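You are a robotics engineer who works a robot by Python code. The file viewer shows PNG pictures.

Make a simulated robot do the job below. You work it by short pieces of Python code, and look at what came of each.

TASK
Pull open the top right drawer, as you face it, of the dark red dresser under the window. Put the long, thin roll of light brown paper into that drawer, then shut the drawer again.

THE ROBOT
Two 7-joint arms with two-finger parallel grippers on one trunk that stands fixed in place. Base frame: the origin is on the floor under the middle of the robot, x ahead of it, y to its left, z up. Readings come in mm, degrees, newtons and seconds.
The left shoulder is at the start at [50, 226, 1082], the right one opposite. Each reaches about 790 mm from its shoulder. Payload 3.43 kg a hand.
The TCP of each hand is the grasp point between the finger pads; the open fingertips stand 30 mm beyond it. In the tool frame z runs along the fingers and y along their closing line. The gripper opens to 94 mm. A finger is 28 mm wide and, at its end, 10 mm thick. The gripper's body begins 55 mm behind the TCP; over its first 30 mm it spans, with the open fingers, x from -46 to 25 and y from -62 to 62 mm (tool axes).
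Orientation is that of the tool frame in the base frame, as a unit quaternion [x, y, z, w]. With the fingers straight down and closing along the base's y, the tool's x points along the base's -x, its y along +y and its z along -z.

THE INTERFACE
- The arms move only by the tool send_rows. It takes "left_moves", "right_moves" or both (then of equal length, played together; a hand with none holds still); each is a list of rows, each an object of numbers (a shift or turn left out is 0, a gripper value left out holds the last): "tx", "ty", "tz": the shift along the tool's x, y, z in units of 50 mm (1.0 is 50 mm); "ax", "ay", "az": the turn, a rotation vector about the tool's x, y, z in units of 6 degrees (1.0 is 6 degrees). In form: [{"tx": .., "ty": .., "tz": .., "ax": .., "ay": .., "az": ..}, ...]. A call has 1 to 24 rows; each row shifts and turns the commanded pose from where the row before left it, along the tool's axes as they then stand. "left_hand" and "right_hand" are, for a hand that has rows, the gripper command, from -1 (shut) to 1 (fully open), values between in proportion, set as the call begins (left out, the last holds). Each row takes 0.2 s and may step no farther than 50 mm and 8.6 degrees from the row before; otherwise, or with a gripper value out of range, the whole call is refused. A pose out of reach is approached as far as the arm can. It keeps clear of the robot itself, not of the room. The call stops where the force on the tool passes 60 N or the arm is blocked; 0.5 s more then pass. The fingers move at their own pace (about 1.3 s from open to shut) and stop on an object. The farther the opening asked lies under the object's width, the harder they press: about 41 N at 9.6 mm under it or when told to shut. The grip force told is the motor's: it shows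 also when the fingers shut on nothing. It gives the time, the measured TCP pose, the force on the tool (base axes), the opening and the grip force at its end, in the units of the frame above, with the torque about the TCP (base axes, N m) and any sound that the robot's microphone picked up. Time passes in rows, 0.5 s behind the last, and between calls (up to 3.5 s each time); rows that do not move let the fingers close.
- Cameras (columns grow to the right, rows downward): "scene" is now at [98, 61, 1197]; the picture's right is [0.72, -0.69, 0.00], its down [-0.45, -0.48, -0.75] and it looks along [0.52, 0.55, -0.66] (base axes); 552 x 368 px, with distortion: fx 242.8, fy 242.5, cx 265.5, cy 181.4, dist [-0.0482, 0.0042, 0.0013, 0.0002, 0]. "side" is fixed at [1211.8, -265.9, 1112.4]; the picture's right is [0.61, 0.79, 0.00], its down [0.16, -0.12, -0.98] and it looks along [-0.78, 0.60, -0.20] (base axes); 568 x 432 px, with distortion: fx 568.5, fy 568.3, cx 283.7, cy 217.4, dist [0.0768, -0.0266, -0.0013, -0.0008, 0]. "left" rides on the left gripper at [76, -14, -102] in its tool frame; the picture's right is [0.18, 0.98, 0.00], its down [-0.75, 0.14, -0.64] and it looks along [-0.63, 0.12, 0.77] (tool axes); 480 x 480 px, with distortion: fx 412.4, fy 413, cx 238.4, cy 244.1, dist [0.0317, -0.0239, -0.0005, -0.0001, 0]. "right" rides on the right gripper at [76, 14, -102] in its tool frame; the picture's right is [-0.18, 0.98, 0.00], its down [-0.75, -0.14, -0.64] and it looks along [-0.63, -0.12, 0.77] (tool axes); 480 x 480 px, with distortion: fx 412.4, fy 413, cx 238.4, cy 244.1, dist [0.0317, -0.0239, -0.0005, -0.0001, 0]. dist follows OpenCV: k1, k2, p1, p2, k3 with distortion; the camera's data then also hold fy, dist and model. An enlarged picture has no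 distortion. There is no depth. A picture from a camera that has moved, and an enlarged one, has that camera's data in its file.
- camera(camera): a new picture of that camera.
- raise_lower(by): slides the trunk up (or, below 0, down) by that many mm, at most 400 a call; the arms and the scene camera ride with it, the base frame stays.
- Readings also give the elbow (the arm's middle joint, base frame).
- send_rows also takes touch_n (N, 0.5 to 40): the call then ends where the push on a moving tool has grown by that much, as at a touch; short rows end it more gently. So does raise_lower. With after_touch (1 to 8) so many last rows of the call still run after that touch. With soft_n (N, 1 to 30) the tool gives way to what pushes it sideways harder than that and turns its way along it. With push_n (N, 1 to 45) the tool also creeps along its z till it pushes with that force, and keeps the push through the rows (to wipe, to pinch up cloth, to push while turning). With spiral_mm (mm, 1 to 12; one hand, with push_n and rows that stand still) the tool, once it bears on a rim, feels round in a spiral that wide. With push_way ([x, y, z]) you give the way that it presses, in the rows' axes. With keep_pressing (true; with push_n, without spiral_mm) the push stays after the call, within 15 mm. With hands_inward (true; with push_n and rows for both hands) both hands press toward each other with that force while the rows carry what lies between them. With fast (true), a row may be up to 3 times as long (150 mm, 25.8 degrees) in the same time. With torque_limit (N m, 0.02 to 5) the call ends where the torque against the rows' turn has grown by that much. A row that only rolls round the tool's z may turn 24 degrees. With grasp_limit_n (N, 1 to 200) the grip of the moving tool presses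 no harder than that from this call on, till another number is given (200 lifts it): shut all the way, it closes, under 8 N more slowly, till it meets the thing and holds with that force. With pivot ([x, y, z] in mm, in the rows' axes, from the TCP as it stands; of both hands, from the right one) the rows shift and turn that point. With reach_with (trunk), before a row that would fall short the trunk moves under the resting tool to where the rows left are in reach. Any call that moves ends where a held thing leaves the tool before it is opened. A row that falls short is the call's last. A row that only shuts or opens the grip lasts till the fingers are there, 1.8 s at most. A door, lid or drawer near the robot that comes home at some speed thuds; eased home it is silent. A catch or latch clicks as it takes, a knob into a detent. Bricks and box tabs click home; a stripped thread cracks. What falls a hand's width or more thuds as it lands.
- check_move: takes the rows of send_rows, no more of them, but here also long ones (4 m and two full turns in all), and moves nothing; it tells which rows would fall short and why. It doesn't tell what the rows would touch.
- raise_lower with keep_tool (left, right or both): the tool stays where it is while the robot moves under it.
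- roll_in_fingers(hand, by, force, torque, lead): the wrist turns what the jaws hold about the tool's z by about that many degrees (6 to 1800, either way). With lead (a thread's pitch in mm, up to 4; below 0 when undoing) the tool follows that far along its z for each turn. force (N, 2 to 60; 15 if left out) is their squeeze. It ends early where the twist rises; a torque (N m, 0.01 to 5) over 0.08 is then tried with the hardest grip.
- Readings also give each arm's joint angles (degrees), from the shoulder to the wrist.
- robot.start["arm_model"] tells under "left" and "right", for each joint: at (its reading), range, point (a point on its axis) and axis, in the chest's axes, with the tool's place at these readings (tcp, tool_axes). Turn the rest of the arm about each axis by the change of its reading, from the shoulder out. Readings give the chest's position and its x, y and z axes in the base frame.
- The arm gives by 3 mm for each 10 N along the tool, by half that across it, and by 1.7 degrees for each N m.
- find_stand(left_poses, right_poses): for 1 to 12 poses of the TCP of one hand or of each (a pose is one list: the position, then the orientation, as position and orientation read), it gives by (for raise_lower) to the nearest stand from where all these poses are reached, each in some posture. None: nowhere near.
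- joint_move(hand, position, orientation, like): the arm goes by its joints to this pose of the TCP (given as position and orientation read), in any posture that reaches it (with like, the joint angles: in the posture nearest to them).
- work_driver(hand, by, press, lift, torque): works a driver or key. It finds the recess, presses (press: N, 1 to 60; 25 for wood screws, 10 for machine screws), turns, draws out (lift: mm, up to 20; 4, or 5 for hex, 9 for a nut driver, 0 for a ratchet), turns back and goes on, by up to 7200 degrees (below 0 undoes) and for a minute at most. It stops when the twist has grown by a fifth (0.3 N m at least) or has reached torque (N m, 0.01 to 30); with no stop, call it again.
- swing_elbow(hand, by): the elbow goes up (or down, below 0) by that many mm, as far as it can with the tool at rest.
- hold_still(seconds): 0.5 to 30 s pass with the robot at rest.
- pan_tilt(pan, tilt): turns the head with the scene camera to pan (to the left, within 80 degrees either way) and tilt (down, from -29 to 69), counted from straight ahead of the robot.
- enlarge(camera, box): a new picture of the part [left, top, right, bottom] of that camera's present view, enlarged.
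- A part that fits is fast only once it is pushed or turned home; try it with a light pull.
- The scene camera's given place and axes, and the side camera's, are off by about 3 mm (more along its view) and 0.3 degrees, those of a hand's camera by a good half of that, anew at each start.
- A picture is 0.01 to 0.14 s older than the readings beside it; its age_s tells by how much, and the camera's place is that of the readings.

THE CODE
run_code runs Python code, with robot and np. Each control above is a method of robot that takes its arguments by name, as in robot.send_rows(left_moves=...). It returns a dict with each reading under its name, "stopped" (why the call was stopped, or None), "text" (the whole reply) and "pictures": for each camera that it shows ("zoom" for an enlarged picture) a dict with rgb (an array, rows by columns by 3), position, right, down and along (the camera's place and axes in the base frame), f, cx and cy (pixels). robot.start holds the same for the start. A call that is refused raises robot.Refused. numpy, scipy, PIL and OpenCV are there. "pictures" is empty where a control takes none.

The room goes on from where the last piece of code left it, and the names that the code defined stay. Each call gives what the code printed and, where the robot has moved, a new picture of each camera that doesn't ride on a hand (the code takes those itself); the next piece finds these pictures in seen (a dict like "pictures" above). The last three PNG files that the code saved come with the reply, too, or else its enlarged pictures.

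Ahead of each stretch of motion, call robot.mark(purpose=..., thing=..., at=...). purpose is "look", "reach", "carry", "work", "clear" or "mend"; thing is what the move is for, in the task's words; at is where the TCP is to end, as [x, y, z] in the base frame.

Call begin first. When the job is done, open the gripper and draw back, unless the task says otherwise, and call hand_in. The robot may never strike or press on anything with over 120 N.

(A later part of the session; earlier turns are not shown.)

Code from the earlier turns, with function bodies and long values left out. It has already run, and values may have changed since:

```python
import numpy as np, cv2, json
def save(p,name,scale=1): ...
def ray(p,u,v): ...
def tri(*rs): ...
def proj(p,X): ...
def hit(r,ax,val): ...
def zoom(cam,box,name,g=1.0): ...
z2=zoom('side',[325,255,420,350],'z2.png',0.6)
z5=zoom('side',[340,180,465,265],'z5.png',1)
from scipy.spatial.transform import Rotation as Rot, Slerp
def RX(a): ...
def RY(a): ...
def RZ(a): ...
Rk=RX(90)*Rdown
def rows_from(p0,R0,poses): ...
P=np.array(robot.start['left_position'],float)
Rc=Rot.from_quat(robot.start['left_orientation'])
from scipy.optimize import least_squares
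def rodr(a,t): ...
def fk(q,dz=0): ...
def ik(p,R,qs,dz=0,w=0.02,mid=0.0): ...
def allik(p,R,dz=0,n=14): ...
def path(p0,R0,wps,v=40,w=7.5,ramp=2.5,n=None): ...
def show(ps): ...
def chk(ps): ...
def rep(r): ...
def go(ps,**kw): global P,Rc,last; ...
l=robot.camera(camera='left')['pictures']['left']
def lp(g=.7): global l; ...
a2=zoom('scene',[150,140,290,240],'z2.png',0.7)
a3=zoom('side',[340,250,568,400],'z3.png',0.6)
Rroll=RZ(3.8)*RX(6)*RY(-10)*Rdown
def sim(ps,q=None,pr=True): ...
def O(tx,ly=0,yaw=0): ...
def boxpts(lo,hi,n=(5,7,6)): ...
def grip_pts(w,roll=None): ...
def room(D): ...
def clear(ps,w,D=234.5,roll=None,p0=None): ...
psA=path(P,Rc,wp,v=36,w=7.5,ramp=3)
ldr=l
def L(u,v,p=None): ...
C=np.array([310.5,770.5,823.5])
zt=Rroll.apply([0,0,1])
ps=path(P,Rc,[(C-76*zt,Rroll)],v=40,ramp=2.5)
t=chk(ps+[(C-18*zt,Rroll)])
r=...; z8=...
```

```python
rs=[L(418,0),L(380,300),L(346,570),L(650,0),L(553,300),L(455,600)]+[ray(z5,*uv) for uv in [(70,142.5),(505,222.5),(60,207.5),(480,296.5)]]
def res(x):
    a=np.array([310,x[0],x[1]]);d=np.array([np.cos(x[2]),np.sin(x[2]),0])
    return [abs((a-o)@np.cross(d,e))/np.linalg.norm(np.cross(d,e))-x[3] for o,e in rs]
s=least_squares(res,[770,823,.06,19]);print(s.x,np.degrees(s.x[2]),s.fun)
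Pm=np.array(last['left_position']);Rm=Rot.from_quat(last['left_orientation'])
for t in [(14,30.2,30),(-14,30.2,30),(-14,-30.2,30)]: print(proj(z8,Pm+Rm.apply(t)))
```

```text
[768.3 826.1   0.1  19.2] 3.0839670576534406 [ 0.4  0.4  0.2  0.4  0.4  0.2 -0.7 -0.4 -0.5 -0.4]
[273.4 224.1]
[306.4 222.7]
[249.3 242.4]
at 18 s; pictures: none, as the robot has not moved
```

```python
C=np.array([310.5,768.4,826]);Rroll=O(6,10,3.2);zt=Rroll.apply([0,0,1])
r=go(path(P,Rc,[(C-19.5*zt+[1,.4,1],Rroll)],v=18,ramp=2))
if not r['stopped']:
    r=go([(P,Rc)],left_hand=-1,grasp_limit_n=16)
lp(1);z8=zoom('side',[330,140,470,260],'z8.png',1)
```

```text
{'t': 19.7, 'stopped': None, 'left_position': [308.1, 765.8, 844.4], 'left_orientation': [-0.024, 0.994, 0.056, 0.086], 'left_contact_force': [-0.7, 0.4, 0.0], 'left_moment': [-0.01, -0.03, 0.01], 'left_gripper_width': 60.4, 'left_gripper_force': 0.1, 'left_joint angles': [9.3, 79.3, 2.6, 45.3, 76.0, -79.3, -41.6], 'left_elbow': [78.7, 524.5, 1029.2], 'chest position': [-0.1, -0.3, 1082.9]}
left joints allow a turn about the tool's z of : [130.0, -220.0]
err [-0.1 -0.8 -1.7] [ 0.2 -0.1  0.1]
{'t': 21.6, 'stopped': None, 'left_position': [308.4, 765.9, 844.9], 'left_orientation': [-0.024, 0.995, 0.054, 0.083], 'left_contact_force': [-0.3, 0.6, -0.1], 'left_moment': [0.01, -0.05, 0.0], 'left_gripper_width': 34.2, 'left_gripper_force': 13.6, 'left_joint angles': [11.7, 79.0, 1.0, 44.5, 75.3, -80.0, -42.1], 'left_elbow': [80.8, 527.4, 1032.2], 'chest position': [-0.1, -0.3, 1082.8]}
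left_mean force : [-0.14, 0.09, 0.07]
right_mean force : [0.05, -0.09, 0.04]
left joints allow a turn about the tool's z of : [130.0, -220.0]
err [ 0.2 -0.7 -1.2] [-0.1  0.3  0.1]
z8.png (434, 568, 3) {'position': array([1211.8, -265.9, 1112.4]), 'right': array([0.6, 0.8, 0. ]), 'down': array([ 0.2, -0.1, -1. ]), 'along': array([-0.8,  0.6, -0.2]), 'f': 2059.7, 'cx': -134.9, 'cy': 279.7, 'age_s': 0.038}
at 22 s; pictures: scene, side, l.png, z8.png
```

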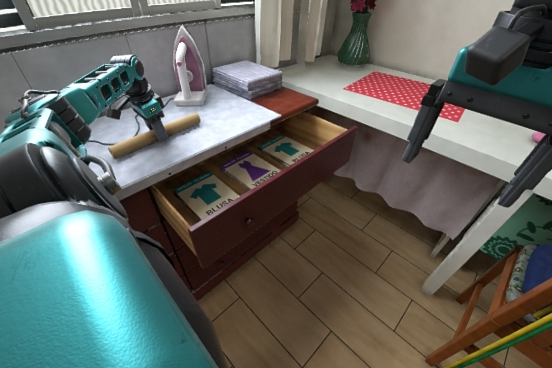

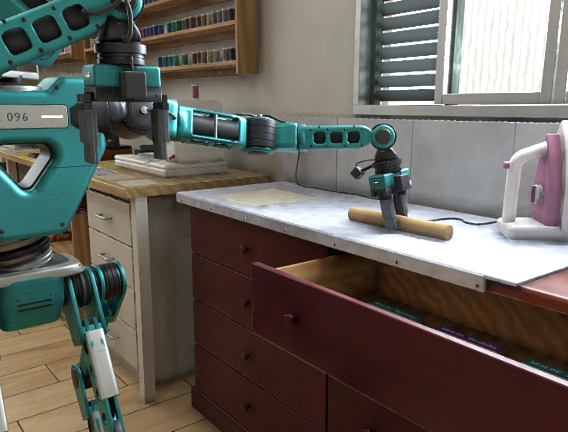

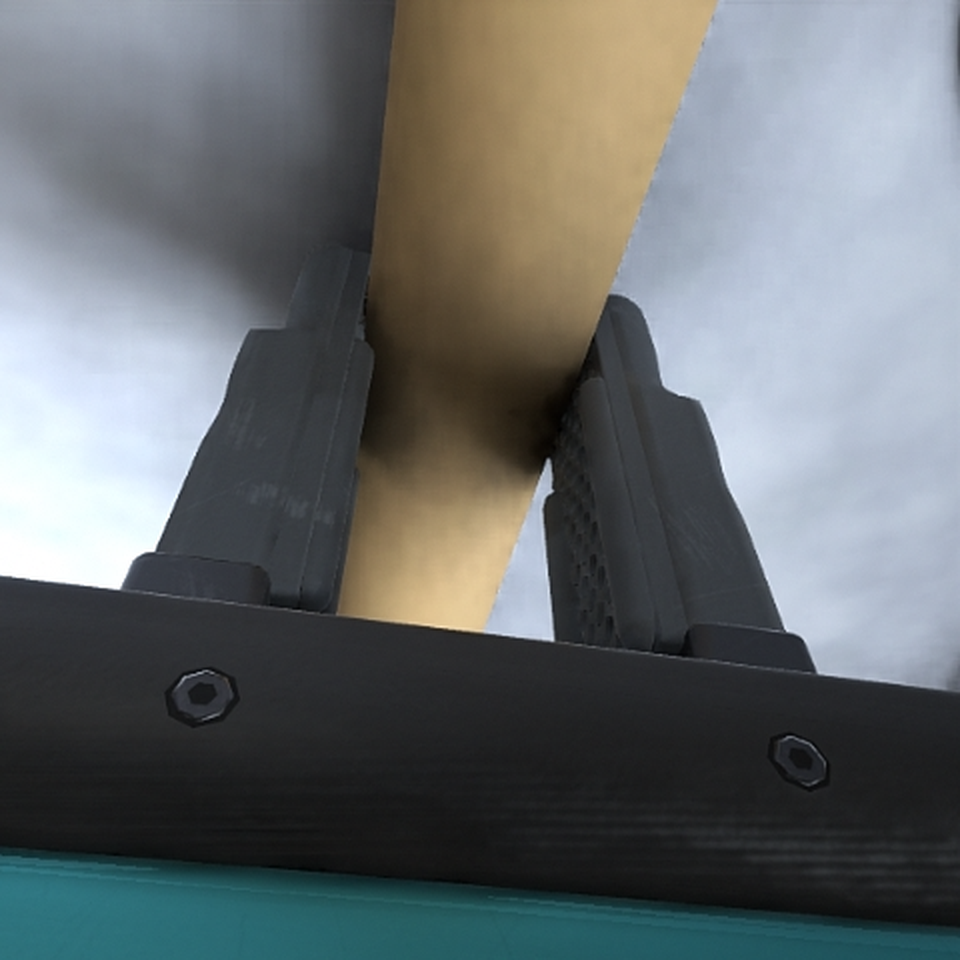

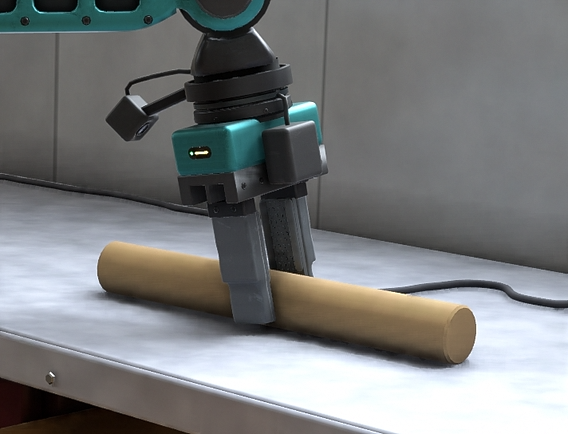

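```python
Pm=np.array(last['left_position']);Rm=Rot.from_quat(last['left_orientation'])
ct=np.array([0,0,19.]);axl=Rroll.inv().apply(RZ(3.2).apply([1,0,0]));e2=np.cross(axl,[0,1,0])
rollp=np.array([ct+axl*s+18.5*(np.cos(a)*np.array([0,1,0])+np.sin(a)*e2) for s in np.linspace(-147,147,9) for a in np.linspace(0,6.28,12)])
def at(c,R): return (np.array(c,float)-R.apply(ct),R)
Rin=O(-17,10)
wp=[at([312,760,868],O(5,10,3)),at([375,640,880],O(-3,10,1.5)),at([445,520,845],O(-12,10)),at([461,492,770],O(-15,10)),at([461,488,715],Rin)]
psC=path(P,Rc,wp,v=32,w=6,ramp=3)
fin=[at([461,485,631],Rin)]
print(len(psC),chk(psC+fin),clear(psC[2:]+fin,48,roll=rollp,p0=psC[1]));q=sim(psC+fin)
```

```text
18 every row is in reach {'front': (11.2, 17), 'knob': (51.5, 16.5), 'top': (13.7, 17), 'lside': (87.7, 12.75), 'floor': (0.0, 17)}
[308.2 766.3 851.2] [ 13.2  79.4   0.5  44.   75.2 -80.6 -42.6] elb [  82.5  523.1 1032.8] wr [ 276.4  745.1 1037.3] 0.0 0.0
[308.3 764.6 866.3] [ 12.8  80.8   1.2  45.   76.1 -82.3 -42. ] elb [  80.4  524.5 1040.2] wr [ 276.4  744.2 1052.5] 0.0 0.0
[309.5 754.9 888.3] [  6.6  82.6   8.2  48.5  77.4 -85.4 -39.8] elb [  74.1  526.1 1048.9] wr [ 277.4  737.9 1074.8] 0.1 0.0
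[322.1 727.8 893.9] [  0.8  80.7  17.3  55.4  75.3 -89.5 -34.9] elb [  70.   525.2 1039.6] wr [ 289.6  717.4 1080.8] 0.1 0.0
[336.9 701.2 896.5] [  0.2  79.9  18.   60.8  76.2 -91.4 -29.9] elb [  69.5  524.7 1035.6] wr [ 304.   696.6 1083.6] 0.0 0.0
[352.1 674.8 898. ] [  2.   79.8  15.2  65.2  78.2 -92.2 -25.1] elb [  71.3  524.4 1034.7] wr [ 319.   675.9 1085.1] 0.0 0.0
[367.4 648.5 898.6] [  6.4  79.5  10.1  68.7  79.9 -92.8 -20.6] elb [  75.6  523.8 1033.3] wr [ 334.1  655.5 1085.6] 0.0 0.0
[382.5 622.1 897.7] [ 12.8  77.9   4.5  71.6  80.1 -94.2 -16.7] elb [  83.5  521.8 1026.4] wr [ 349.2  635.5 1084.2] 0.0 0.0
[397.9 596.1 893.6] [ 18.7  75.2   0.   73.8  79.2 -95.7 -13.2] elb [  94.1  518.2 1015.4] wr [ 364.7  615.9 1079.6] 0.0 0.0
[413.3 570.6 886.8] [ 23.2  72.1  -3.5  75.4  78.3 -96.7 -10.1] elb [ 105.9  513.1 1003.5] wr [ 380.1  596.8 1072.1] 0.0 0.0
[428.4 545.9 877.2] [ 26.6  68.8  -6.4  76.4  77.4 -97.1  -7.5] elb [118.  506.9 991.5] wr [ 395.3  578.5 1061.5] 0.0 0.0
[442.1 523.1 862.6] [ 28.5  65.6  -8.7  76.5  76.7 -96.4  -5.4] elb [128.8 499.8 979.1] wr [ 409.1  562.2 1045.6] 0.0 0.0
[451.  509.  837.4] [ 28.   62.8 -10.3  75.7  75.8 -93.8  -5.1] elb [134.2 493.2 966.6] wr [ 418.1  552.2 1019.4] 0.0 0.0
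[456.3 500.3 808.6] [ 26.8  60.5 -11.6  74.1  74.9 -90.7  -5.8] elb [136.8 486.8 954.7] wr [423.3 546.5 990. ] 0.0 0.0
[457.7 495.9 778.6] [ 25.3  58.3 -12.4  71.6  74.5 -87.5  -7.6] elb [137.5 480.8 943.5] wr [424.7 545.4 959. ] 0.0 0.0
[457.7 494.  753.2] [ 24.3  56.5 -13.1  68.8  74.2 -84.9  -9.8] elb [138.7 475.3 934.5] wr [424.7 546.4 932.8] 0.0 0.0
[457.7 493.5 738. ] [ 24.1  55.3 -13.6  66.7  74.1 -83.4 -11.3] elb [140.2 471.7 929.4] wr [424.7 547.6 917.1] 0.0 0.0
[457.7 493.5 732.9] [ 24.1  55.  -13.9  65.9  74.2 -82.8 -11.9] elb [140.8 470.5 927.9] wr [424.7 548.1 911.9] 0.0 0.0
[457.7 490.5 648.9] [ 25.4  47.4 -17.2  52.   71.  -74.2 -20.9] elb [157.7 444.1 901.2] wr [424.7 545.1 827.9] 0.0 0.0
at 22 s; pictures: scene, side
```

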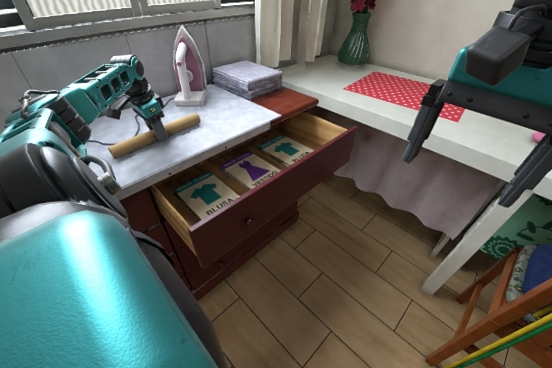

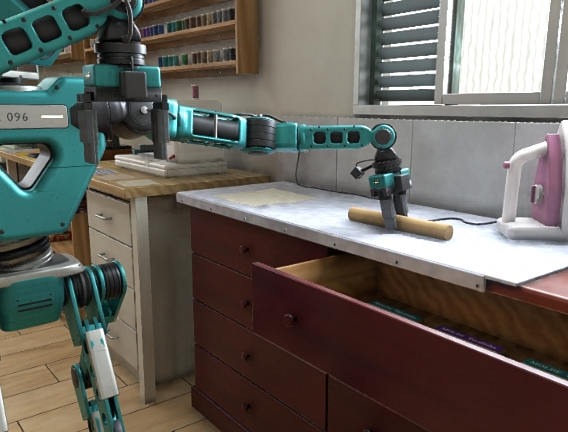

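```python
wp[-1]=at([461,487,700],Rin)
psC=path(P,Rc,wp,v=32,w=6,ramp=3)
robot.mark(purpose='carry',thing='roll of light brown paper',at=[458,490,650])
r=go(psC)
lp(1);z8=zoom('side',[290,150,480,320],'z8.png',.8);z9=zoom('scene',[170,90,330,220],'z9.png',.8)
```

```text
{'t': 25.8, 'stopped': None, 'left_position': [456.6, 491.8, 717.7], 'left_orientation': [-0.014, 0.985, -0.15, 0.088], 'left_contact_force': [0.2, -0.6, -0.6], 'left_moment': [0.01, -0.01, 0.04], 'left_gripper_width': 34.1, 'left_gripper_force': 13.5, 'left_joint angles': [23.3, 53.6, -13.8, 64.7, 73.4, -81.2, -12.9], 'left_elbow': [142.8, 465.7, 922.1], 'chest position': [-0.1, -0.3, 1082.4]}
left joints allow a turn about the tool's z of : [160.0, -190.0]
err [-1.1 -0.7 -0.2] [-0.3 -0.2  0.1]
z8.png (434, 568, 3) {'position': array([1211.8, -265.9, 1112.4]), 'right': array([0.6, 0.8, 0. ]), 'down': array([ 0.2, -0.1, -1. ]), 'along': array([-0.8,  0.6, -0.2]), 'f': 1453.1, 'cx': 26.9, 'cy': 172.0, 'age_s': 0.037}
z9.png (372, 552, 3) {'position': array([  98.1,   61.1, 1197.3]), 'right': array([ 0.7, -0.7,  0. ]), 'down': array([-0.5, -0.5, -0.8]), 'along': array([ 0.5,  0.5, -0.7]), 'f': 684.8, 'cx': 320.8, 'cy': 262.5, 'age_s': 0.029}
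at 26 s; pictures: scene, side, l.png, z8.png, z9.png
```

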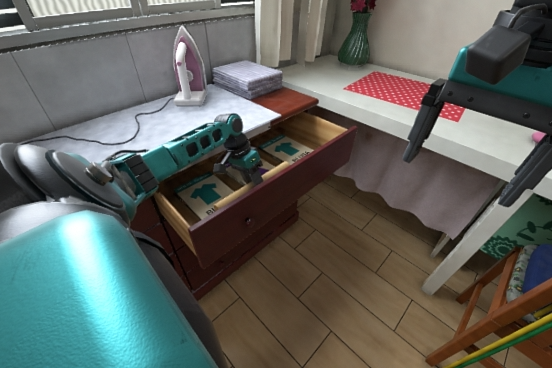

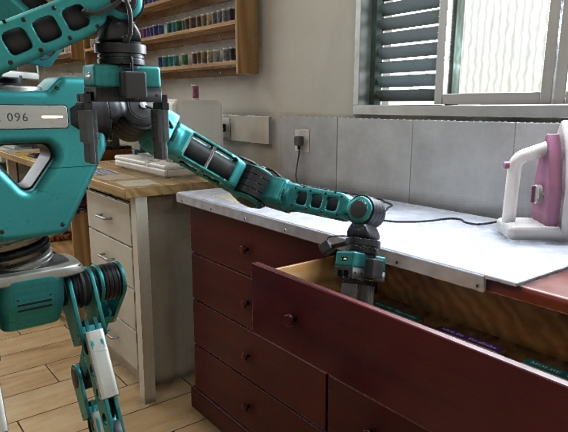

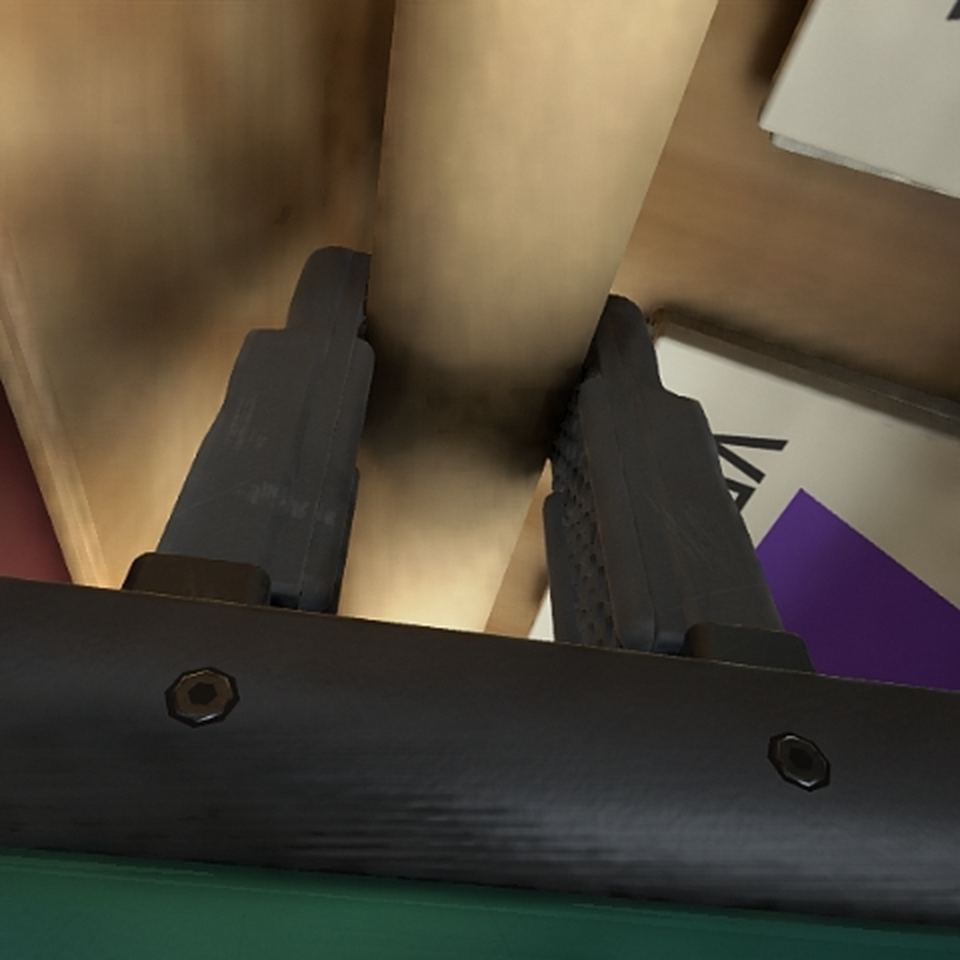

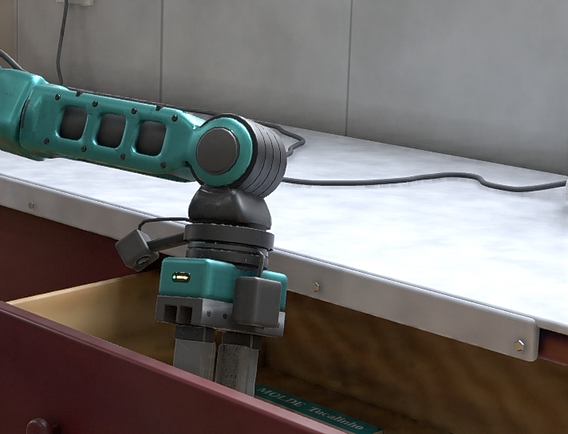

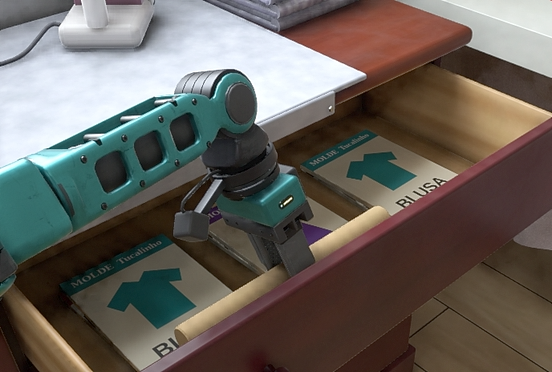

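```python
print(l['position'])
for uv in [(0,215),(60,420),(112,588),(0,380),(72,583)]:
    rr=L(*uv);print(uv,[hit(rr,2,z)[:2] for z in (740,748,755)])
for uv in [(307,0),(305,240),(280,100)]:
    rr=L(*uv,p=ldr);print('old',uv,[hit(rr,2,z)[:2] for z in (740,748,755)])
print(tri(L(760,123),L(496,90,p=ldr)),tri(L(660,338),L(472,203,p=ldr)),tri(L(802,489),L(561,267,p=ldr)))
Pm=np.array(last['left_position']);Rm=Rot.from_quat(last['left_orientation'])
for t in [(-25,-62,-55),(25,-62,-55),(-25,62,-55),(0,0,-190)]: print(t,proj(z8,Pm+Rm.apply(t)),proj(z9,Pm+Rm.apply(t)))
for a,b in [((203,326),(313,216)),((156,321),(277,238)),((217,150),(239,104))]:
    X,e=tri(ray(z8,*a),ray(z9,*b));print(X,e,Rm.inv().apply(X-Pm))
print('roll ends',proj(z9,Pm+Rm.apply(ct+145*axl)),proj(z9,Pm+Rm.apply(ct-145*axl)))
z10=zoom('left',[0,80,200,310],'z10.png',.8)
z11=zoom('side',[315,185,410,300],'z11.png',.7)
z12=zoom('scene',[200,105,280,190],'z12.png',.7)
```

```text
[364.9 503.3 804.3]
(0, 215) [array([425.3, 435.7]), array([417.8, 444.1]), array([411.2, 451.5])]
(60, 420) [array([458.2, 435.7]), array([446.6, 444.1]), array([436.4, 451.5])]
(112, 588) [array([501.6, 436.5]), array([484.6, 444.8]), array([469.7, 452.1])]
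(0, 380) [array([454.5, 427.3]), array([443.4, 436.8]), array([433.6, 445. ])]
(72, 583) [array([506. , 427.5]), array([488.5, 437. ]), array([473.1, 445.2])]
old (307, 0) [array([363.2, 444.6]), array([359.8, 445. ]), array([356.9, 445.4])]
old (305, 240) [array([435.6, 444.9]), array([429.7, 445.3]), array([424.5, 445.7])]
old (280, 100) [array([390.3, 437.6]), array([386. , 438.2]), array([382.2, 438.8])]
(array([435.4, 516.9, 624.6]), [0.1, 0.1]) (array([487.5, 515.7, 629.7]), [1.0, 1.0]) (array([503.1, 560.9, 647.5]), [0.4, 0.4])
(-25, -62, -55) [187.5 319.8] [323.8 211.5]
(25, -62, -55) [139.7 315.6] [288.3 241.3]
(-25, 62, -55) [295.7 337.2] [250.  191.6]
(0, 0, -190) [237.7 155.2] [213.1  96.8]
[470.3 465.3 781.8] [2.6, 2.6] [-22.9 -44.4 -50.1]
[422.7 464.5 776.6] [0.6, 0.6] [ 24.9 -43.6 -53.4]
[428.8 516.7 902. ] [3.0, 3.0] [  -5.1  -31.  -185.4]
roll ends [382.9 213.3] [183.  337.4]
z10.png (480, 480, 3) {'position': array([364.9, 503.3, 804.3]), 'right': array([-0.2,  0.9, -0.3]), 'down': array([0.6, 0.4, 0.7]), 'along': array([ 0.8, -0.1, -0.7]), 'f': 865.5, 'cx': 509.4, 'cy': 342.0, 'age_s': 0.029}
z11.png (434, 568, 3) {'position': array([1211.8, -265.9, 1112.4]), 'right': array([0.6, 0.8, 0. ]), 'down': array([ 0.2, -0.1, -1. ]), 'along': array([-0.8,  0.6, -0.2]), 'f': 2147.7, 'cx': -12.9, 'cy': 122.1, 'age_s': 0.037}
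z12.png (372, 552, 3) {'position': array([  98.1,   61.1, 1197.3]), 'right': array([ 0.7, -0.7,  0. ]), 'down': array([-0.5, -0.5, -0.8]), 'along': array([ 0.5,  0.5, -0.7]), 'f': 1052.2, 'cx': 387.6, 'cy': 335.0, 'age_s': 0.029}
at 26 s; pictures: z10.png, z11.png, z12.png
```

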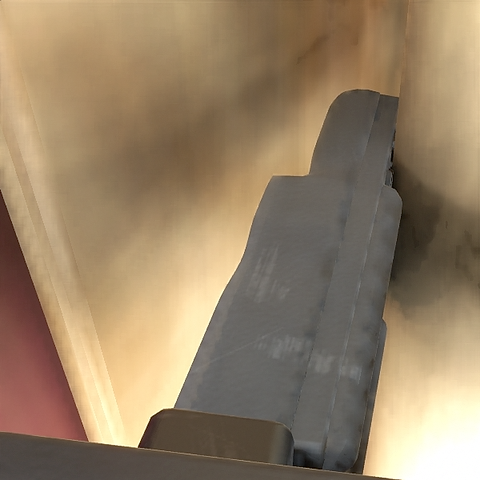

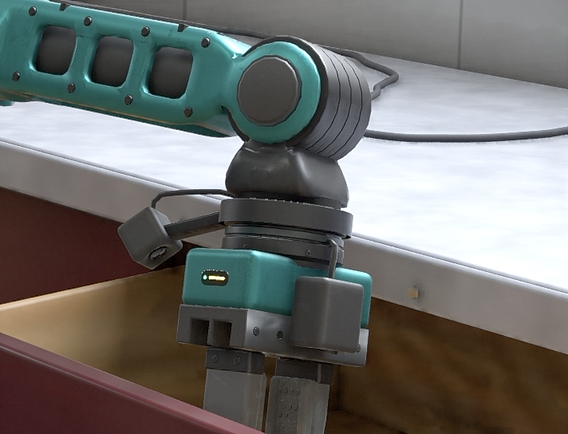

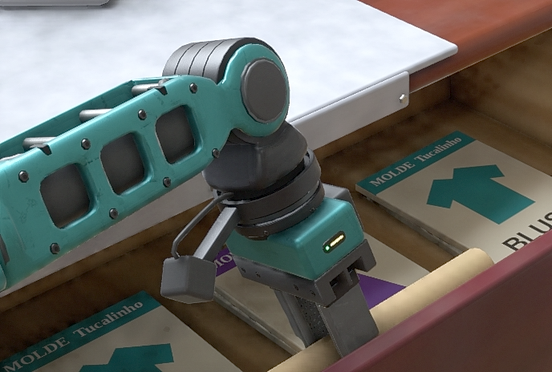

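```python
zs=list(np.linspace(695,640,12))+[637,635,633,631,629,627,625]
ps=[at([462,487-2*min(1,(700-z)/50),z],Rin) for z in zs]
r=go(ps,touch_n=2.5)
Pm=np.array(last['left_position']);Rm=Rot.from_quat(last['left_orientation']);print('roll centre',Pm+Rm.apply(ct))
lp(.8)
```

```text
{'t': 29.3, 'stopped': "stopped in row 15 (left hand): the force on the tool changed by as much as was asked; the commanded pose now lies on the row's line, as far along as the tool got", 'left_position': [457.3, 489.3, 652.6], 'left_orientation': [-0.014, 0.985, -0.15, 0.088], 'left_contact_force': [-0.4, -0.2, -0.4], 'left_moment': [0.01, 0.0, -0.01], 'left_gripper_width': 34.1, 'left_gripper_force': 13.0, 'left_joint angles': [24.9, 47.3, -16.2, 53.2, 70.5, -74.8, -20.2], 'left_elbow': [153.8, 447.4, 899.8], 'chest position': [-0.1, -0.3, 1082.4]}
left joints allow a turn about the tool's z of : [150.0, -200.0]
stopped in row 15 (left hand) : the force on the tool changed by as much as was asked; the commanded pose now lies on the row's line, as far along as the tool got
err [0. 0. 0.] [0. 0. 0.]
roll centre [460.7 483.7 634.7]
at 29 s; pictures: scene, side, l.png
```

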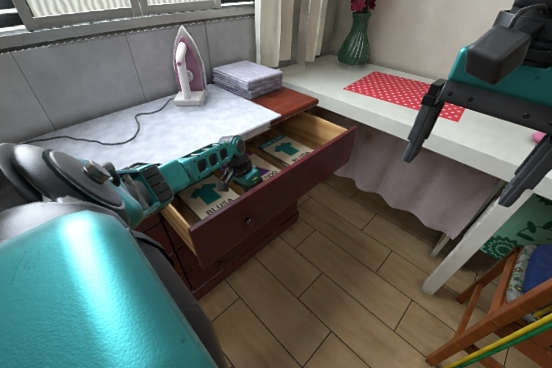

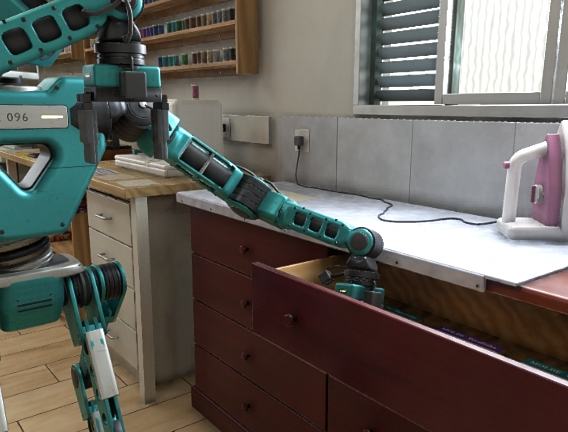

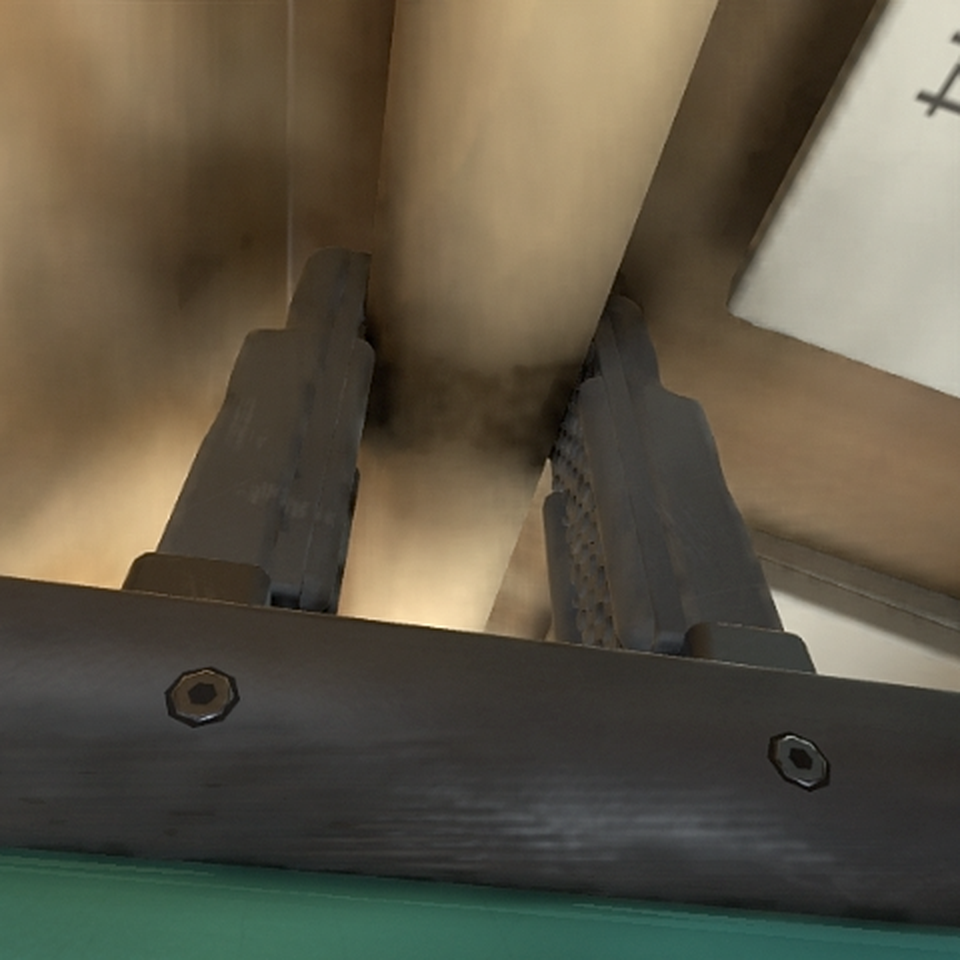

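```python
P=at([462,485,635],Rin)[0];Rc=Rin
zt=Rin.apply([0,0,1])
p1=P+[0,0,1.5]
psU=path(p1,Rin,[(p1-32*zt,Rin),([447,497,770],O(-12,11)),([438,480,822],O(-6,14))],v=30,w=6,ramp=3)
wpK=[([420,425,836],O(6,19)),([395,360,805],O(25,24)),([375,340,740],O(52,22)),([359,352,684],O(87,3))]
print(chk(psU+wpK+[([359,382,682],Rk),([360,618,681],Rk)]),clear(psU,46))
robot.mark(purpose='clear',thing='roll of light brown paper',at=[438,480,822])
r=go([(P+[0,0,.3],Rin),(P+[0,0,.9],Rin),(p1,Rin)],left_hand=-0.02)
if not r['stopped'] and r['left_gripper_width']>43:
    r=go(psU)
lp(.8)
```

```text
every row is in reach {'front': (11.7, 0.25), 'knob': (57.4, 0.25), 'top': (13.7, 2), 'lside': (105.6, 2), 'floor': (1.1, 0.25)}
{'t': 30.7, 'stopped': None, 'left_position': [458.1, 489.2, 655.0], 'left_orientation': [-0.014, 0.985, -0.15, 0.087], 'left_contact_force': [-1.4, -0.6, 0.9], 'left_moment': [-0.01, -0.01, 0.02], 'left_gripper_width': 46.0, 'left_gripper_force': 0.1, 'left_joint angles': [25.0, 47.5, -16.2, 53.4, 70.5, -75.0, -20.0], 'left_elbow': [158.4, 445.8, 900.1], 'chest position': [-0.1, -0.2, 1082.3]}
left joints allow a turn about the tool's z of : [150.0, -200.0]
err [-0.6 -1.3  0.6] [-0.3 -0.1  0.1]
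{'t': 32.8, 'stopped': None, 'left_position': [437.4, 478.5, 822.5], 'left_orientation': [-0.005, 0.991, -0.054, 0.12], 'left_contact_force': [0.7, -0.6, 0.2], 'left_moment': [0.01, 0.0, 0.0], 'left_gripper_width': 46.2, 'left_gripper_force': 0.0, 'left_joint angles': [14.5, 65.9, -6.5, 91.7, 71.8, -85.0, 5.2], 'left_elbow': [100.8, 503.4, 964.5], 'chest position': [-0.1, -0.3, 1082.4]}
left joints allow a turn about the tool's z of : [180.0, -190.0]
err [-0.6 -1.5  0.5] [-0.2  0.2 -0.2]
at 33 s; pictures: scene, side, l.png
```

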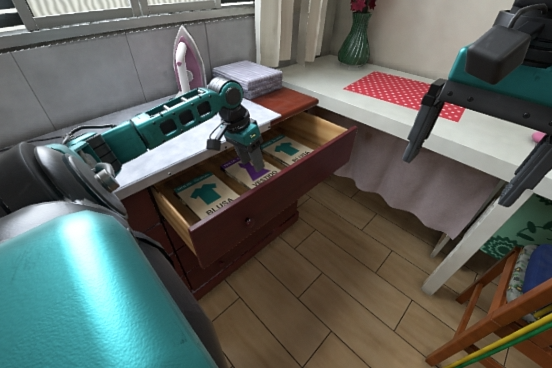

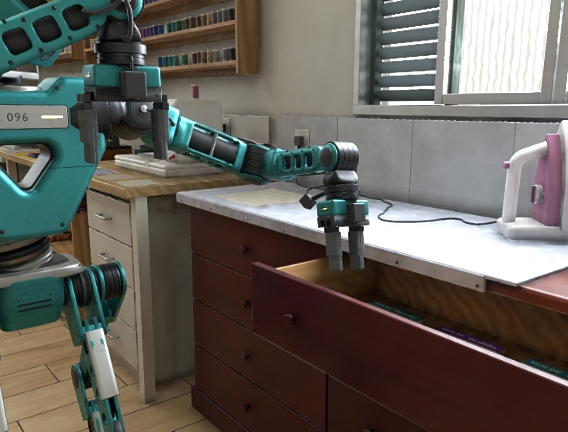

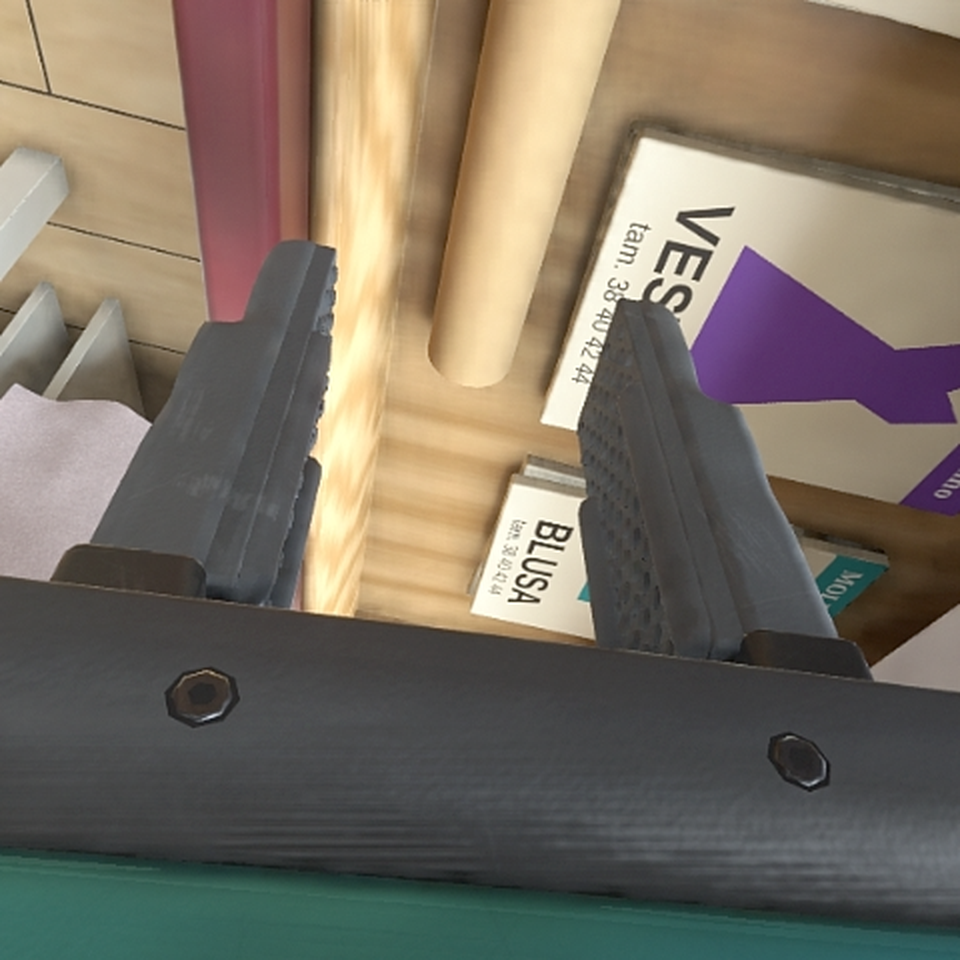

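```python
print('drawer front now',hit(L(175,0),2,764),hit(L(208,320),2,764))
wpK=[([420,420,832],O(6,20)),([397,358,803],O(25,24)),([375,340,738],O(53,21)),([359.5,351,685],O(86,3)),([359,382,682.3],Rk)]
psK=path(P,Rc,wpK,v=32,w=7.3,ramp=3)
print(len(psK),chk(psK+[([360,618,681],Rk)]),clear(psK,58));q=sim(psK)
```

```text
drawer front now [413.2 413.4 764. ] [485.3 413.  764. ]
18 every row is in reach {'front': (4.5, 18), 'knob': (13.5, 16.5), 'top': (87.0, 0.25), 'lside': (115.6, 8.75), 'floor': (37.7, 18)}
[436.6 475.2 823.6] [ 13.   66.8  -5.9  93.7  71.3 -84.    6.5] elb [ 96.9 502.9 968.6] wr [ 389.   491.7 1006.8] 0.0 0.0
[432.4 460.4 827.7] [  9.9  68.   -5.   99.6  68.7 -82.4  11.1] elb [ 89.7 505.5 972.2] wr [ 379.6  468.6 1010. ] 0.0 0.0
[425.  435.4 831.4] [  6.5  68.9  -5.  108.8  62.3 -81.6  18.9] elb [ 82.7 507.3 974.7] wr [ 364.1  427.7 1011.2] 0.0 0.0
[415.6 406.4 830.4] [  6.9  67.7  -9.2 117.8  51.5 -84.5  27.2] elb [ 84.  504.4 967.9] wr [ 347.4  377.6 1005.4] 0.0 0.0
[406.6 379.4 820. ] [  9.3  64.  -16.5 124.   38.9 -89.7  32.4] elb [ 91.4 494.9 949. ] wr [332.7 330.3 988. ] 0.0 0.0
[398.6 360.3 806. ] [ 11.5  59.6 -24.8 126.9  26.4 -95.5  34.8] elb [100.  482.3 928.6] wr [321.4 291.2 965.3] 0.0 0.0
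[391.8 352.1 791.4] [  13.1   56.1  -32.3  127.    15.7 -100.5   35.2] elb [107.2 470.5 912.7] wr [315.  263.4 940.8] 0.0 0.0
[385.7 346.1 773.9] [  14.4   52.4  -39.6  124.9    5.6 -104.9   35. ] elb [113.7 457.5 897.3] wr [310.7 238.8 911.6] 0.0 0.0
[380.2 341.9 755.9] [  15.4   48.9  -46.2  121.3   -3.3 -108.5   34.6] elb [119.5 443.9 883.3] wr [308.1 217.5 880.1] 0.0 0.0
[375.5 340.  739.8] [  16.3   45.6  -51.7  116.6  -10.9 -111.8   34. ] elb [124.8 430.8 871.5] wr [307.  200.2 848.5] 0.0 0.0
[371.5 340.2 726.6] [  16.7   42.2  -55.3  111.1  -17.5 -115.    32.8] elb [129.1 416.4 859.8] wr [308.8 186.4 818.8] 0.0 0.0
[367.9 341.  714.8] [  10.3   34.2  -47.8  104.6  -31.3 -115.    24.6] elb [109.7 383.  829.6] wr [314.7 175.  790.1] 0.0 0.0
[364.7 342.5 704.2] [   7.8   28.   -43.8   97.4  -41.4 -115.    20.7] elb [101.9 354.7 812.4] wr [323.2 166.5 762.3] 0.0 0.0
[362.1 344.9 695. ] [   7.    22.6  -40.5   89.6  -49.7 -115.    18.8] elb [100.  329.3 801.2] wr [333.2 161.5 735.3] 0.0 0.0
[360.1 348.6 687.6] [   7.2   17.9  -37.2   81.4  -57.2 -115.    18.4] elb [102.5 306.2 794.1] wr [344.3 160.5 709.4] 0.0 0.0
[359.2 360.9 683.5] [   8.1   16.   -34.8   74.9  -61.  -115.    19.5] elb [108.  297.5 792.8] wr [353.7 171.1 690.3] 0.0 0.0
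[359.  376.7 682.5] [   8.3   16.6  -33.2   72.9  -61.5 -114.1   20.2] elb [109.1 301.  793.9] wr [357.6 186.7 684.2] 0.0 0.0
[359.  382.  682.3] [   8.2   16.6  -32.3   72.2  -62.1 -113.6   20.4] elb [109.  301.  793.9] wr [359.  192.  682.2] 0.0 0.0
at 33 s; pictures: scene, side
```

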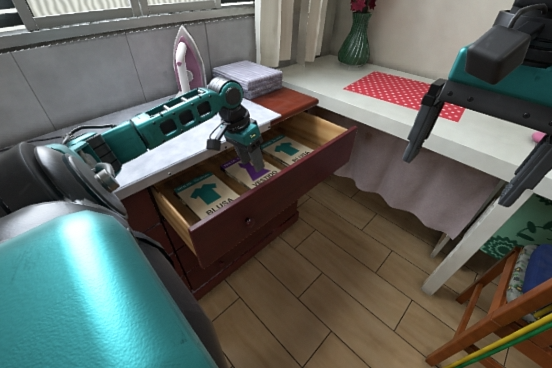

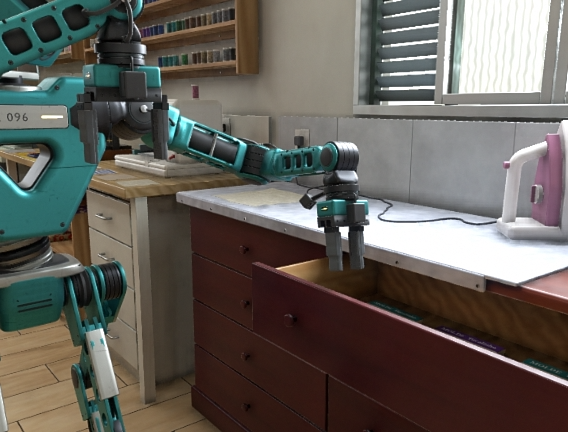

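```python
wpK[-1]=([359,380.5,682.3],Rk)
psK=path(P,Rc,wpK,v=30,w=6.8,ramp=3)
robot.mark(purpose='reach',thing='knob of the top right drawer',at=[359,380,682])
r=go(psK,left_hand=0.22,grasp_limit_n=200)
lp()
```

```text
{'t': 37.1, 'stopped': None, 'left_position': [357.3, 379.4, 682.6], 'left_orientation': [0.001, 0.709, 0.705, -0.001], 'left_contact_force': [0.1, -0.4, -0.7], 'left_moment': [0.02, 0.02, 0.02], 'left_gripper_width': 57.1, 'left_gripper_force': 0.0, 'left_joint angles': [6.8, 14.4, -28.8, 72.7, -65.8, -111.6, 18.8], 'left_elbow': [102.9, 292.8, 790.0], 'chest position': [-0.1, -0.3, 1082.5]}
left joints allow a turn about the tool's z of : [190.0, -150.0]
err [-1.7 -1.1  0.3] [-0.3  0.2 -0. ]
at 37 s; pictures: scene, side, l.png
```

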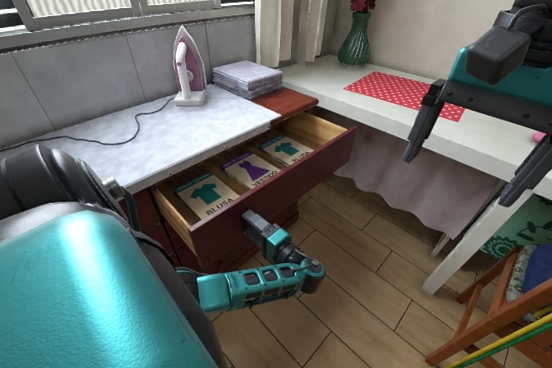

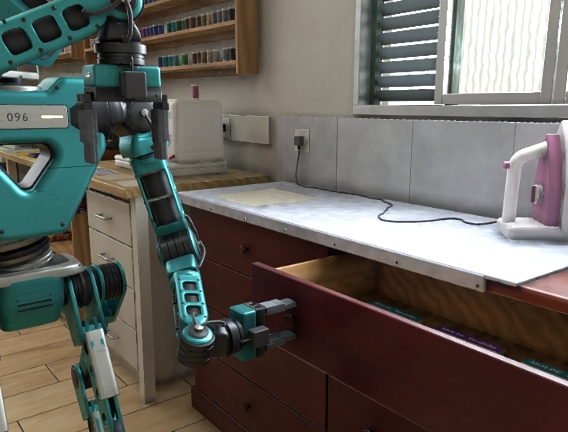

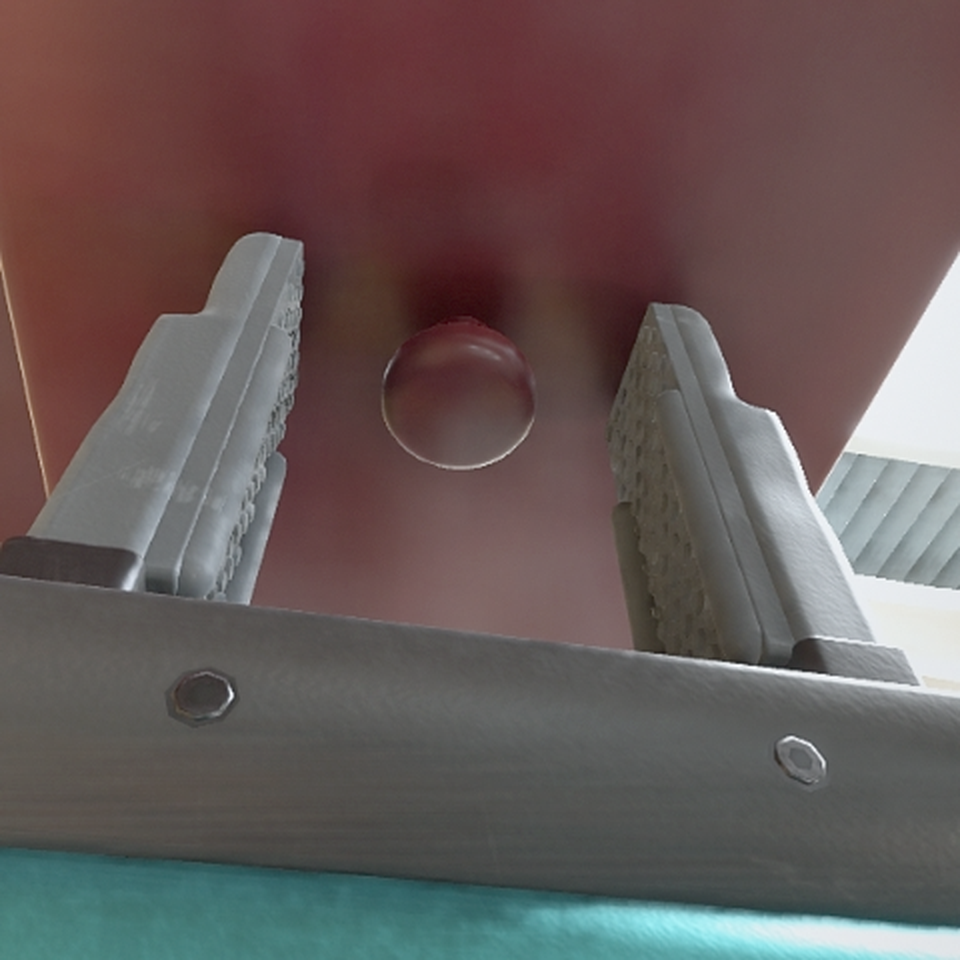

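```python
r=go([(P+[0,0,-.7],Rk),(P+[0,0,-1.4],Rk),(P+[0,0,-1.4],Rk)],left_hand=-1)
Pg=np.array(r['left_position'])
if not r['stopped'] and 22<r['left_gripper_width']<29:
    st=np.array([2.5,7,12,16]+[17]*9+[15,12,9,6,4,2.5,1.5]);s=np.cumsum(st)/st.sum()
    E=np.array([359.5,620.5,681.3]);ps=[(P+(E-P)*k,Rk) for k in s]
    robot.mark(purpose='work',thing='top right drawer',at=[359,615,681])
    r=go(ps,soft_n=12)
    print('travel',np.array(r['left_position'])-Pg)
lp();z7b=zoom('side',[300,255,400,345],'z7.png',0.7)
```

```text
{'t': 38.4, 'stopped': None, 'left_position': [358.7, 379.6, 681.9], 'left_orientation': [0.0, 0.709, 0.705, -0.001], 'left_contact_force': [-1.8, -0.8, 1.6], 'left_moment': [-0.08, 0.0, -0.03], 'left_gripper_width': 25.6, 'left_gripper_force': 41.0, 'left_joint angles': [5.9, 12.2, -25.3, 72.2, -69.3, -109.4, 18.2], 'left_elbow': [97.1, 282.9, 788.4], 'chest position': [-0.4, -0.5, 1082.9]}
left joints allow a turn about the tool's z of : [190.0, -150.0]
err [-0.3 -0.9  1. ] [-0.3  0.1  0.1]
{'t': 42.6, 'stopped': None, 'left_position': [359.0, 614.9, 681.7], 'left_orientation': [0.001, 0.707, 0.707, 0.001], 'left_contact_force': [-3.0, -13.3, 4.8], 'left_moment': [0.08, 0.01, 0.07], 'left_gripper_width': 25.6, 'left_gripper_force': 40.8, 'left_joint angles': [7.8, 31.0, -12.6, 57.3, -57.3, -82.9, 26.3], 'left_elbow': [105.4, 377.9, 826.0], 'chest position': [0.4, -1.8, 1083.1]}
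left joints allow a turn about the tool's z of : [210.0, -150.0]
heard : thud
err [-0.5 -5.6  0.4] [ 0.  -0.  -0.2]
travel [  0.3 235.3  -0.2]
z7.png (434, 568, 3) {'position': array([1211.8, -265.9, 1112.4]), 'right': array([0.6, 0.8, 0. ]), 'down': array([ 0.2, -0.1, -1. ]), 'along': array([-0.8,  0.6, -0.2]), 'f': 2747.5, 'cx': -35.8, 'cy': -181.4, 'age_s': 0.036}
at 43 s; pictures: scene, side, l.png, z7.png
```

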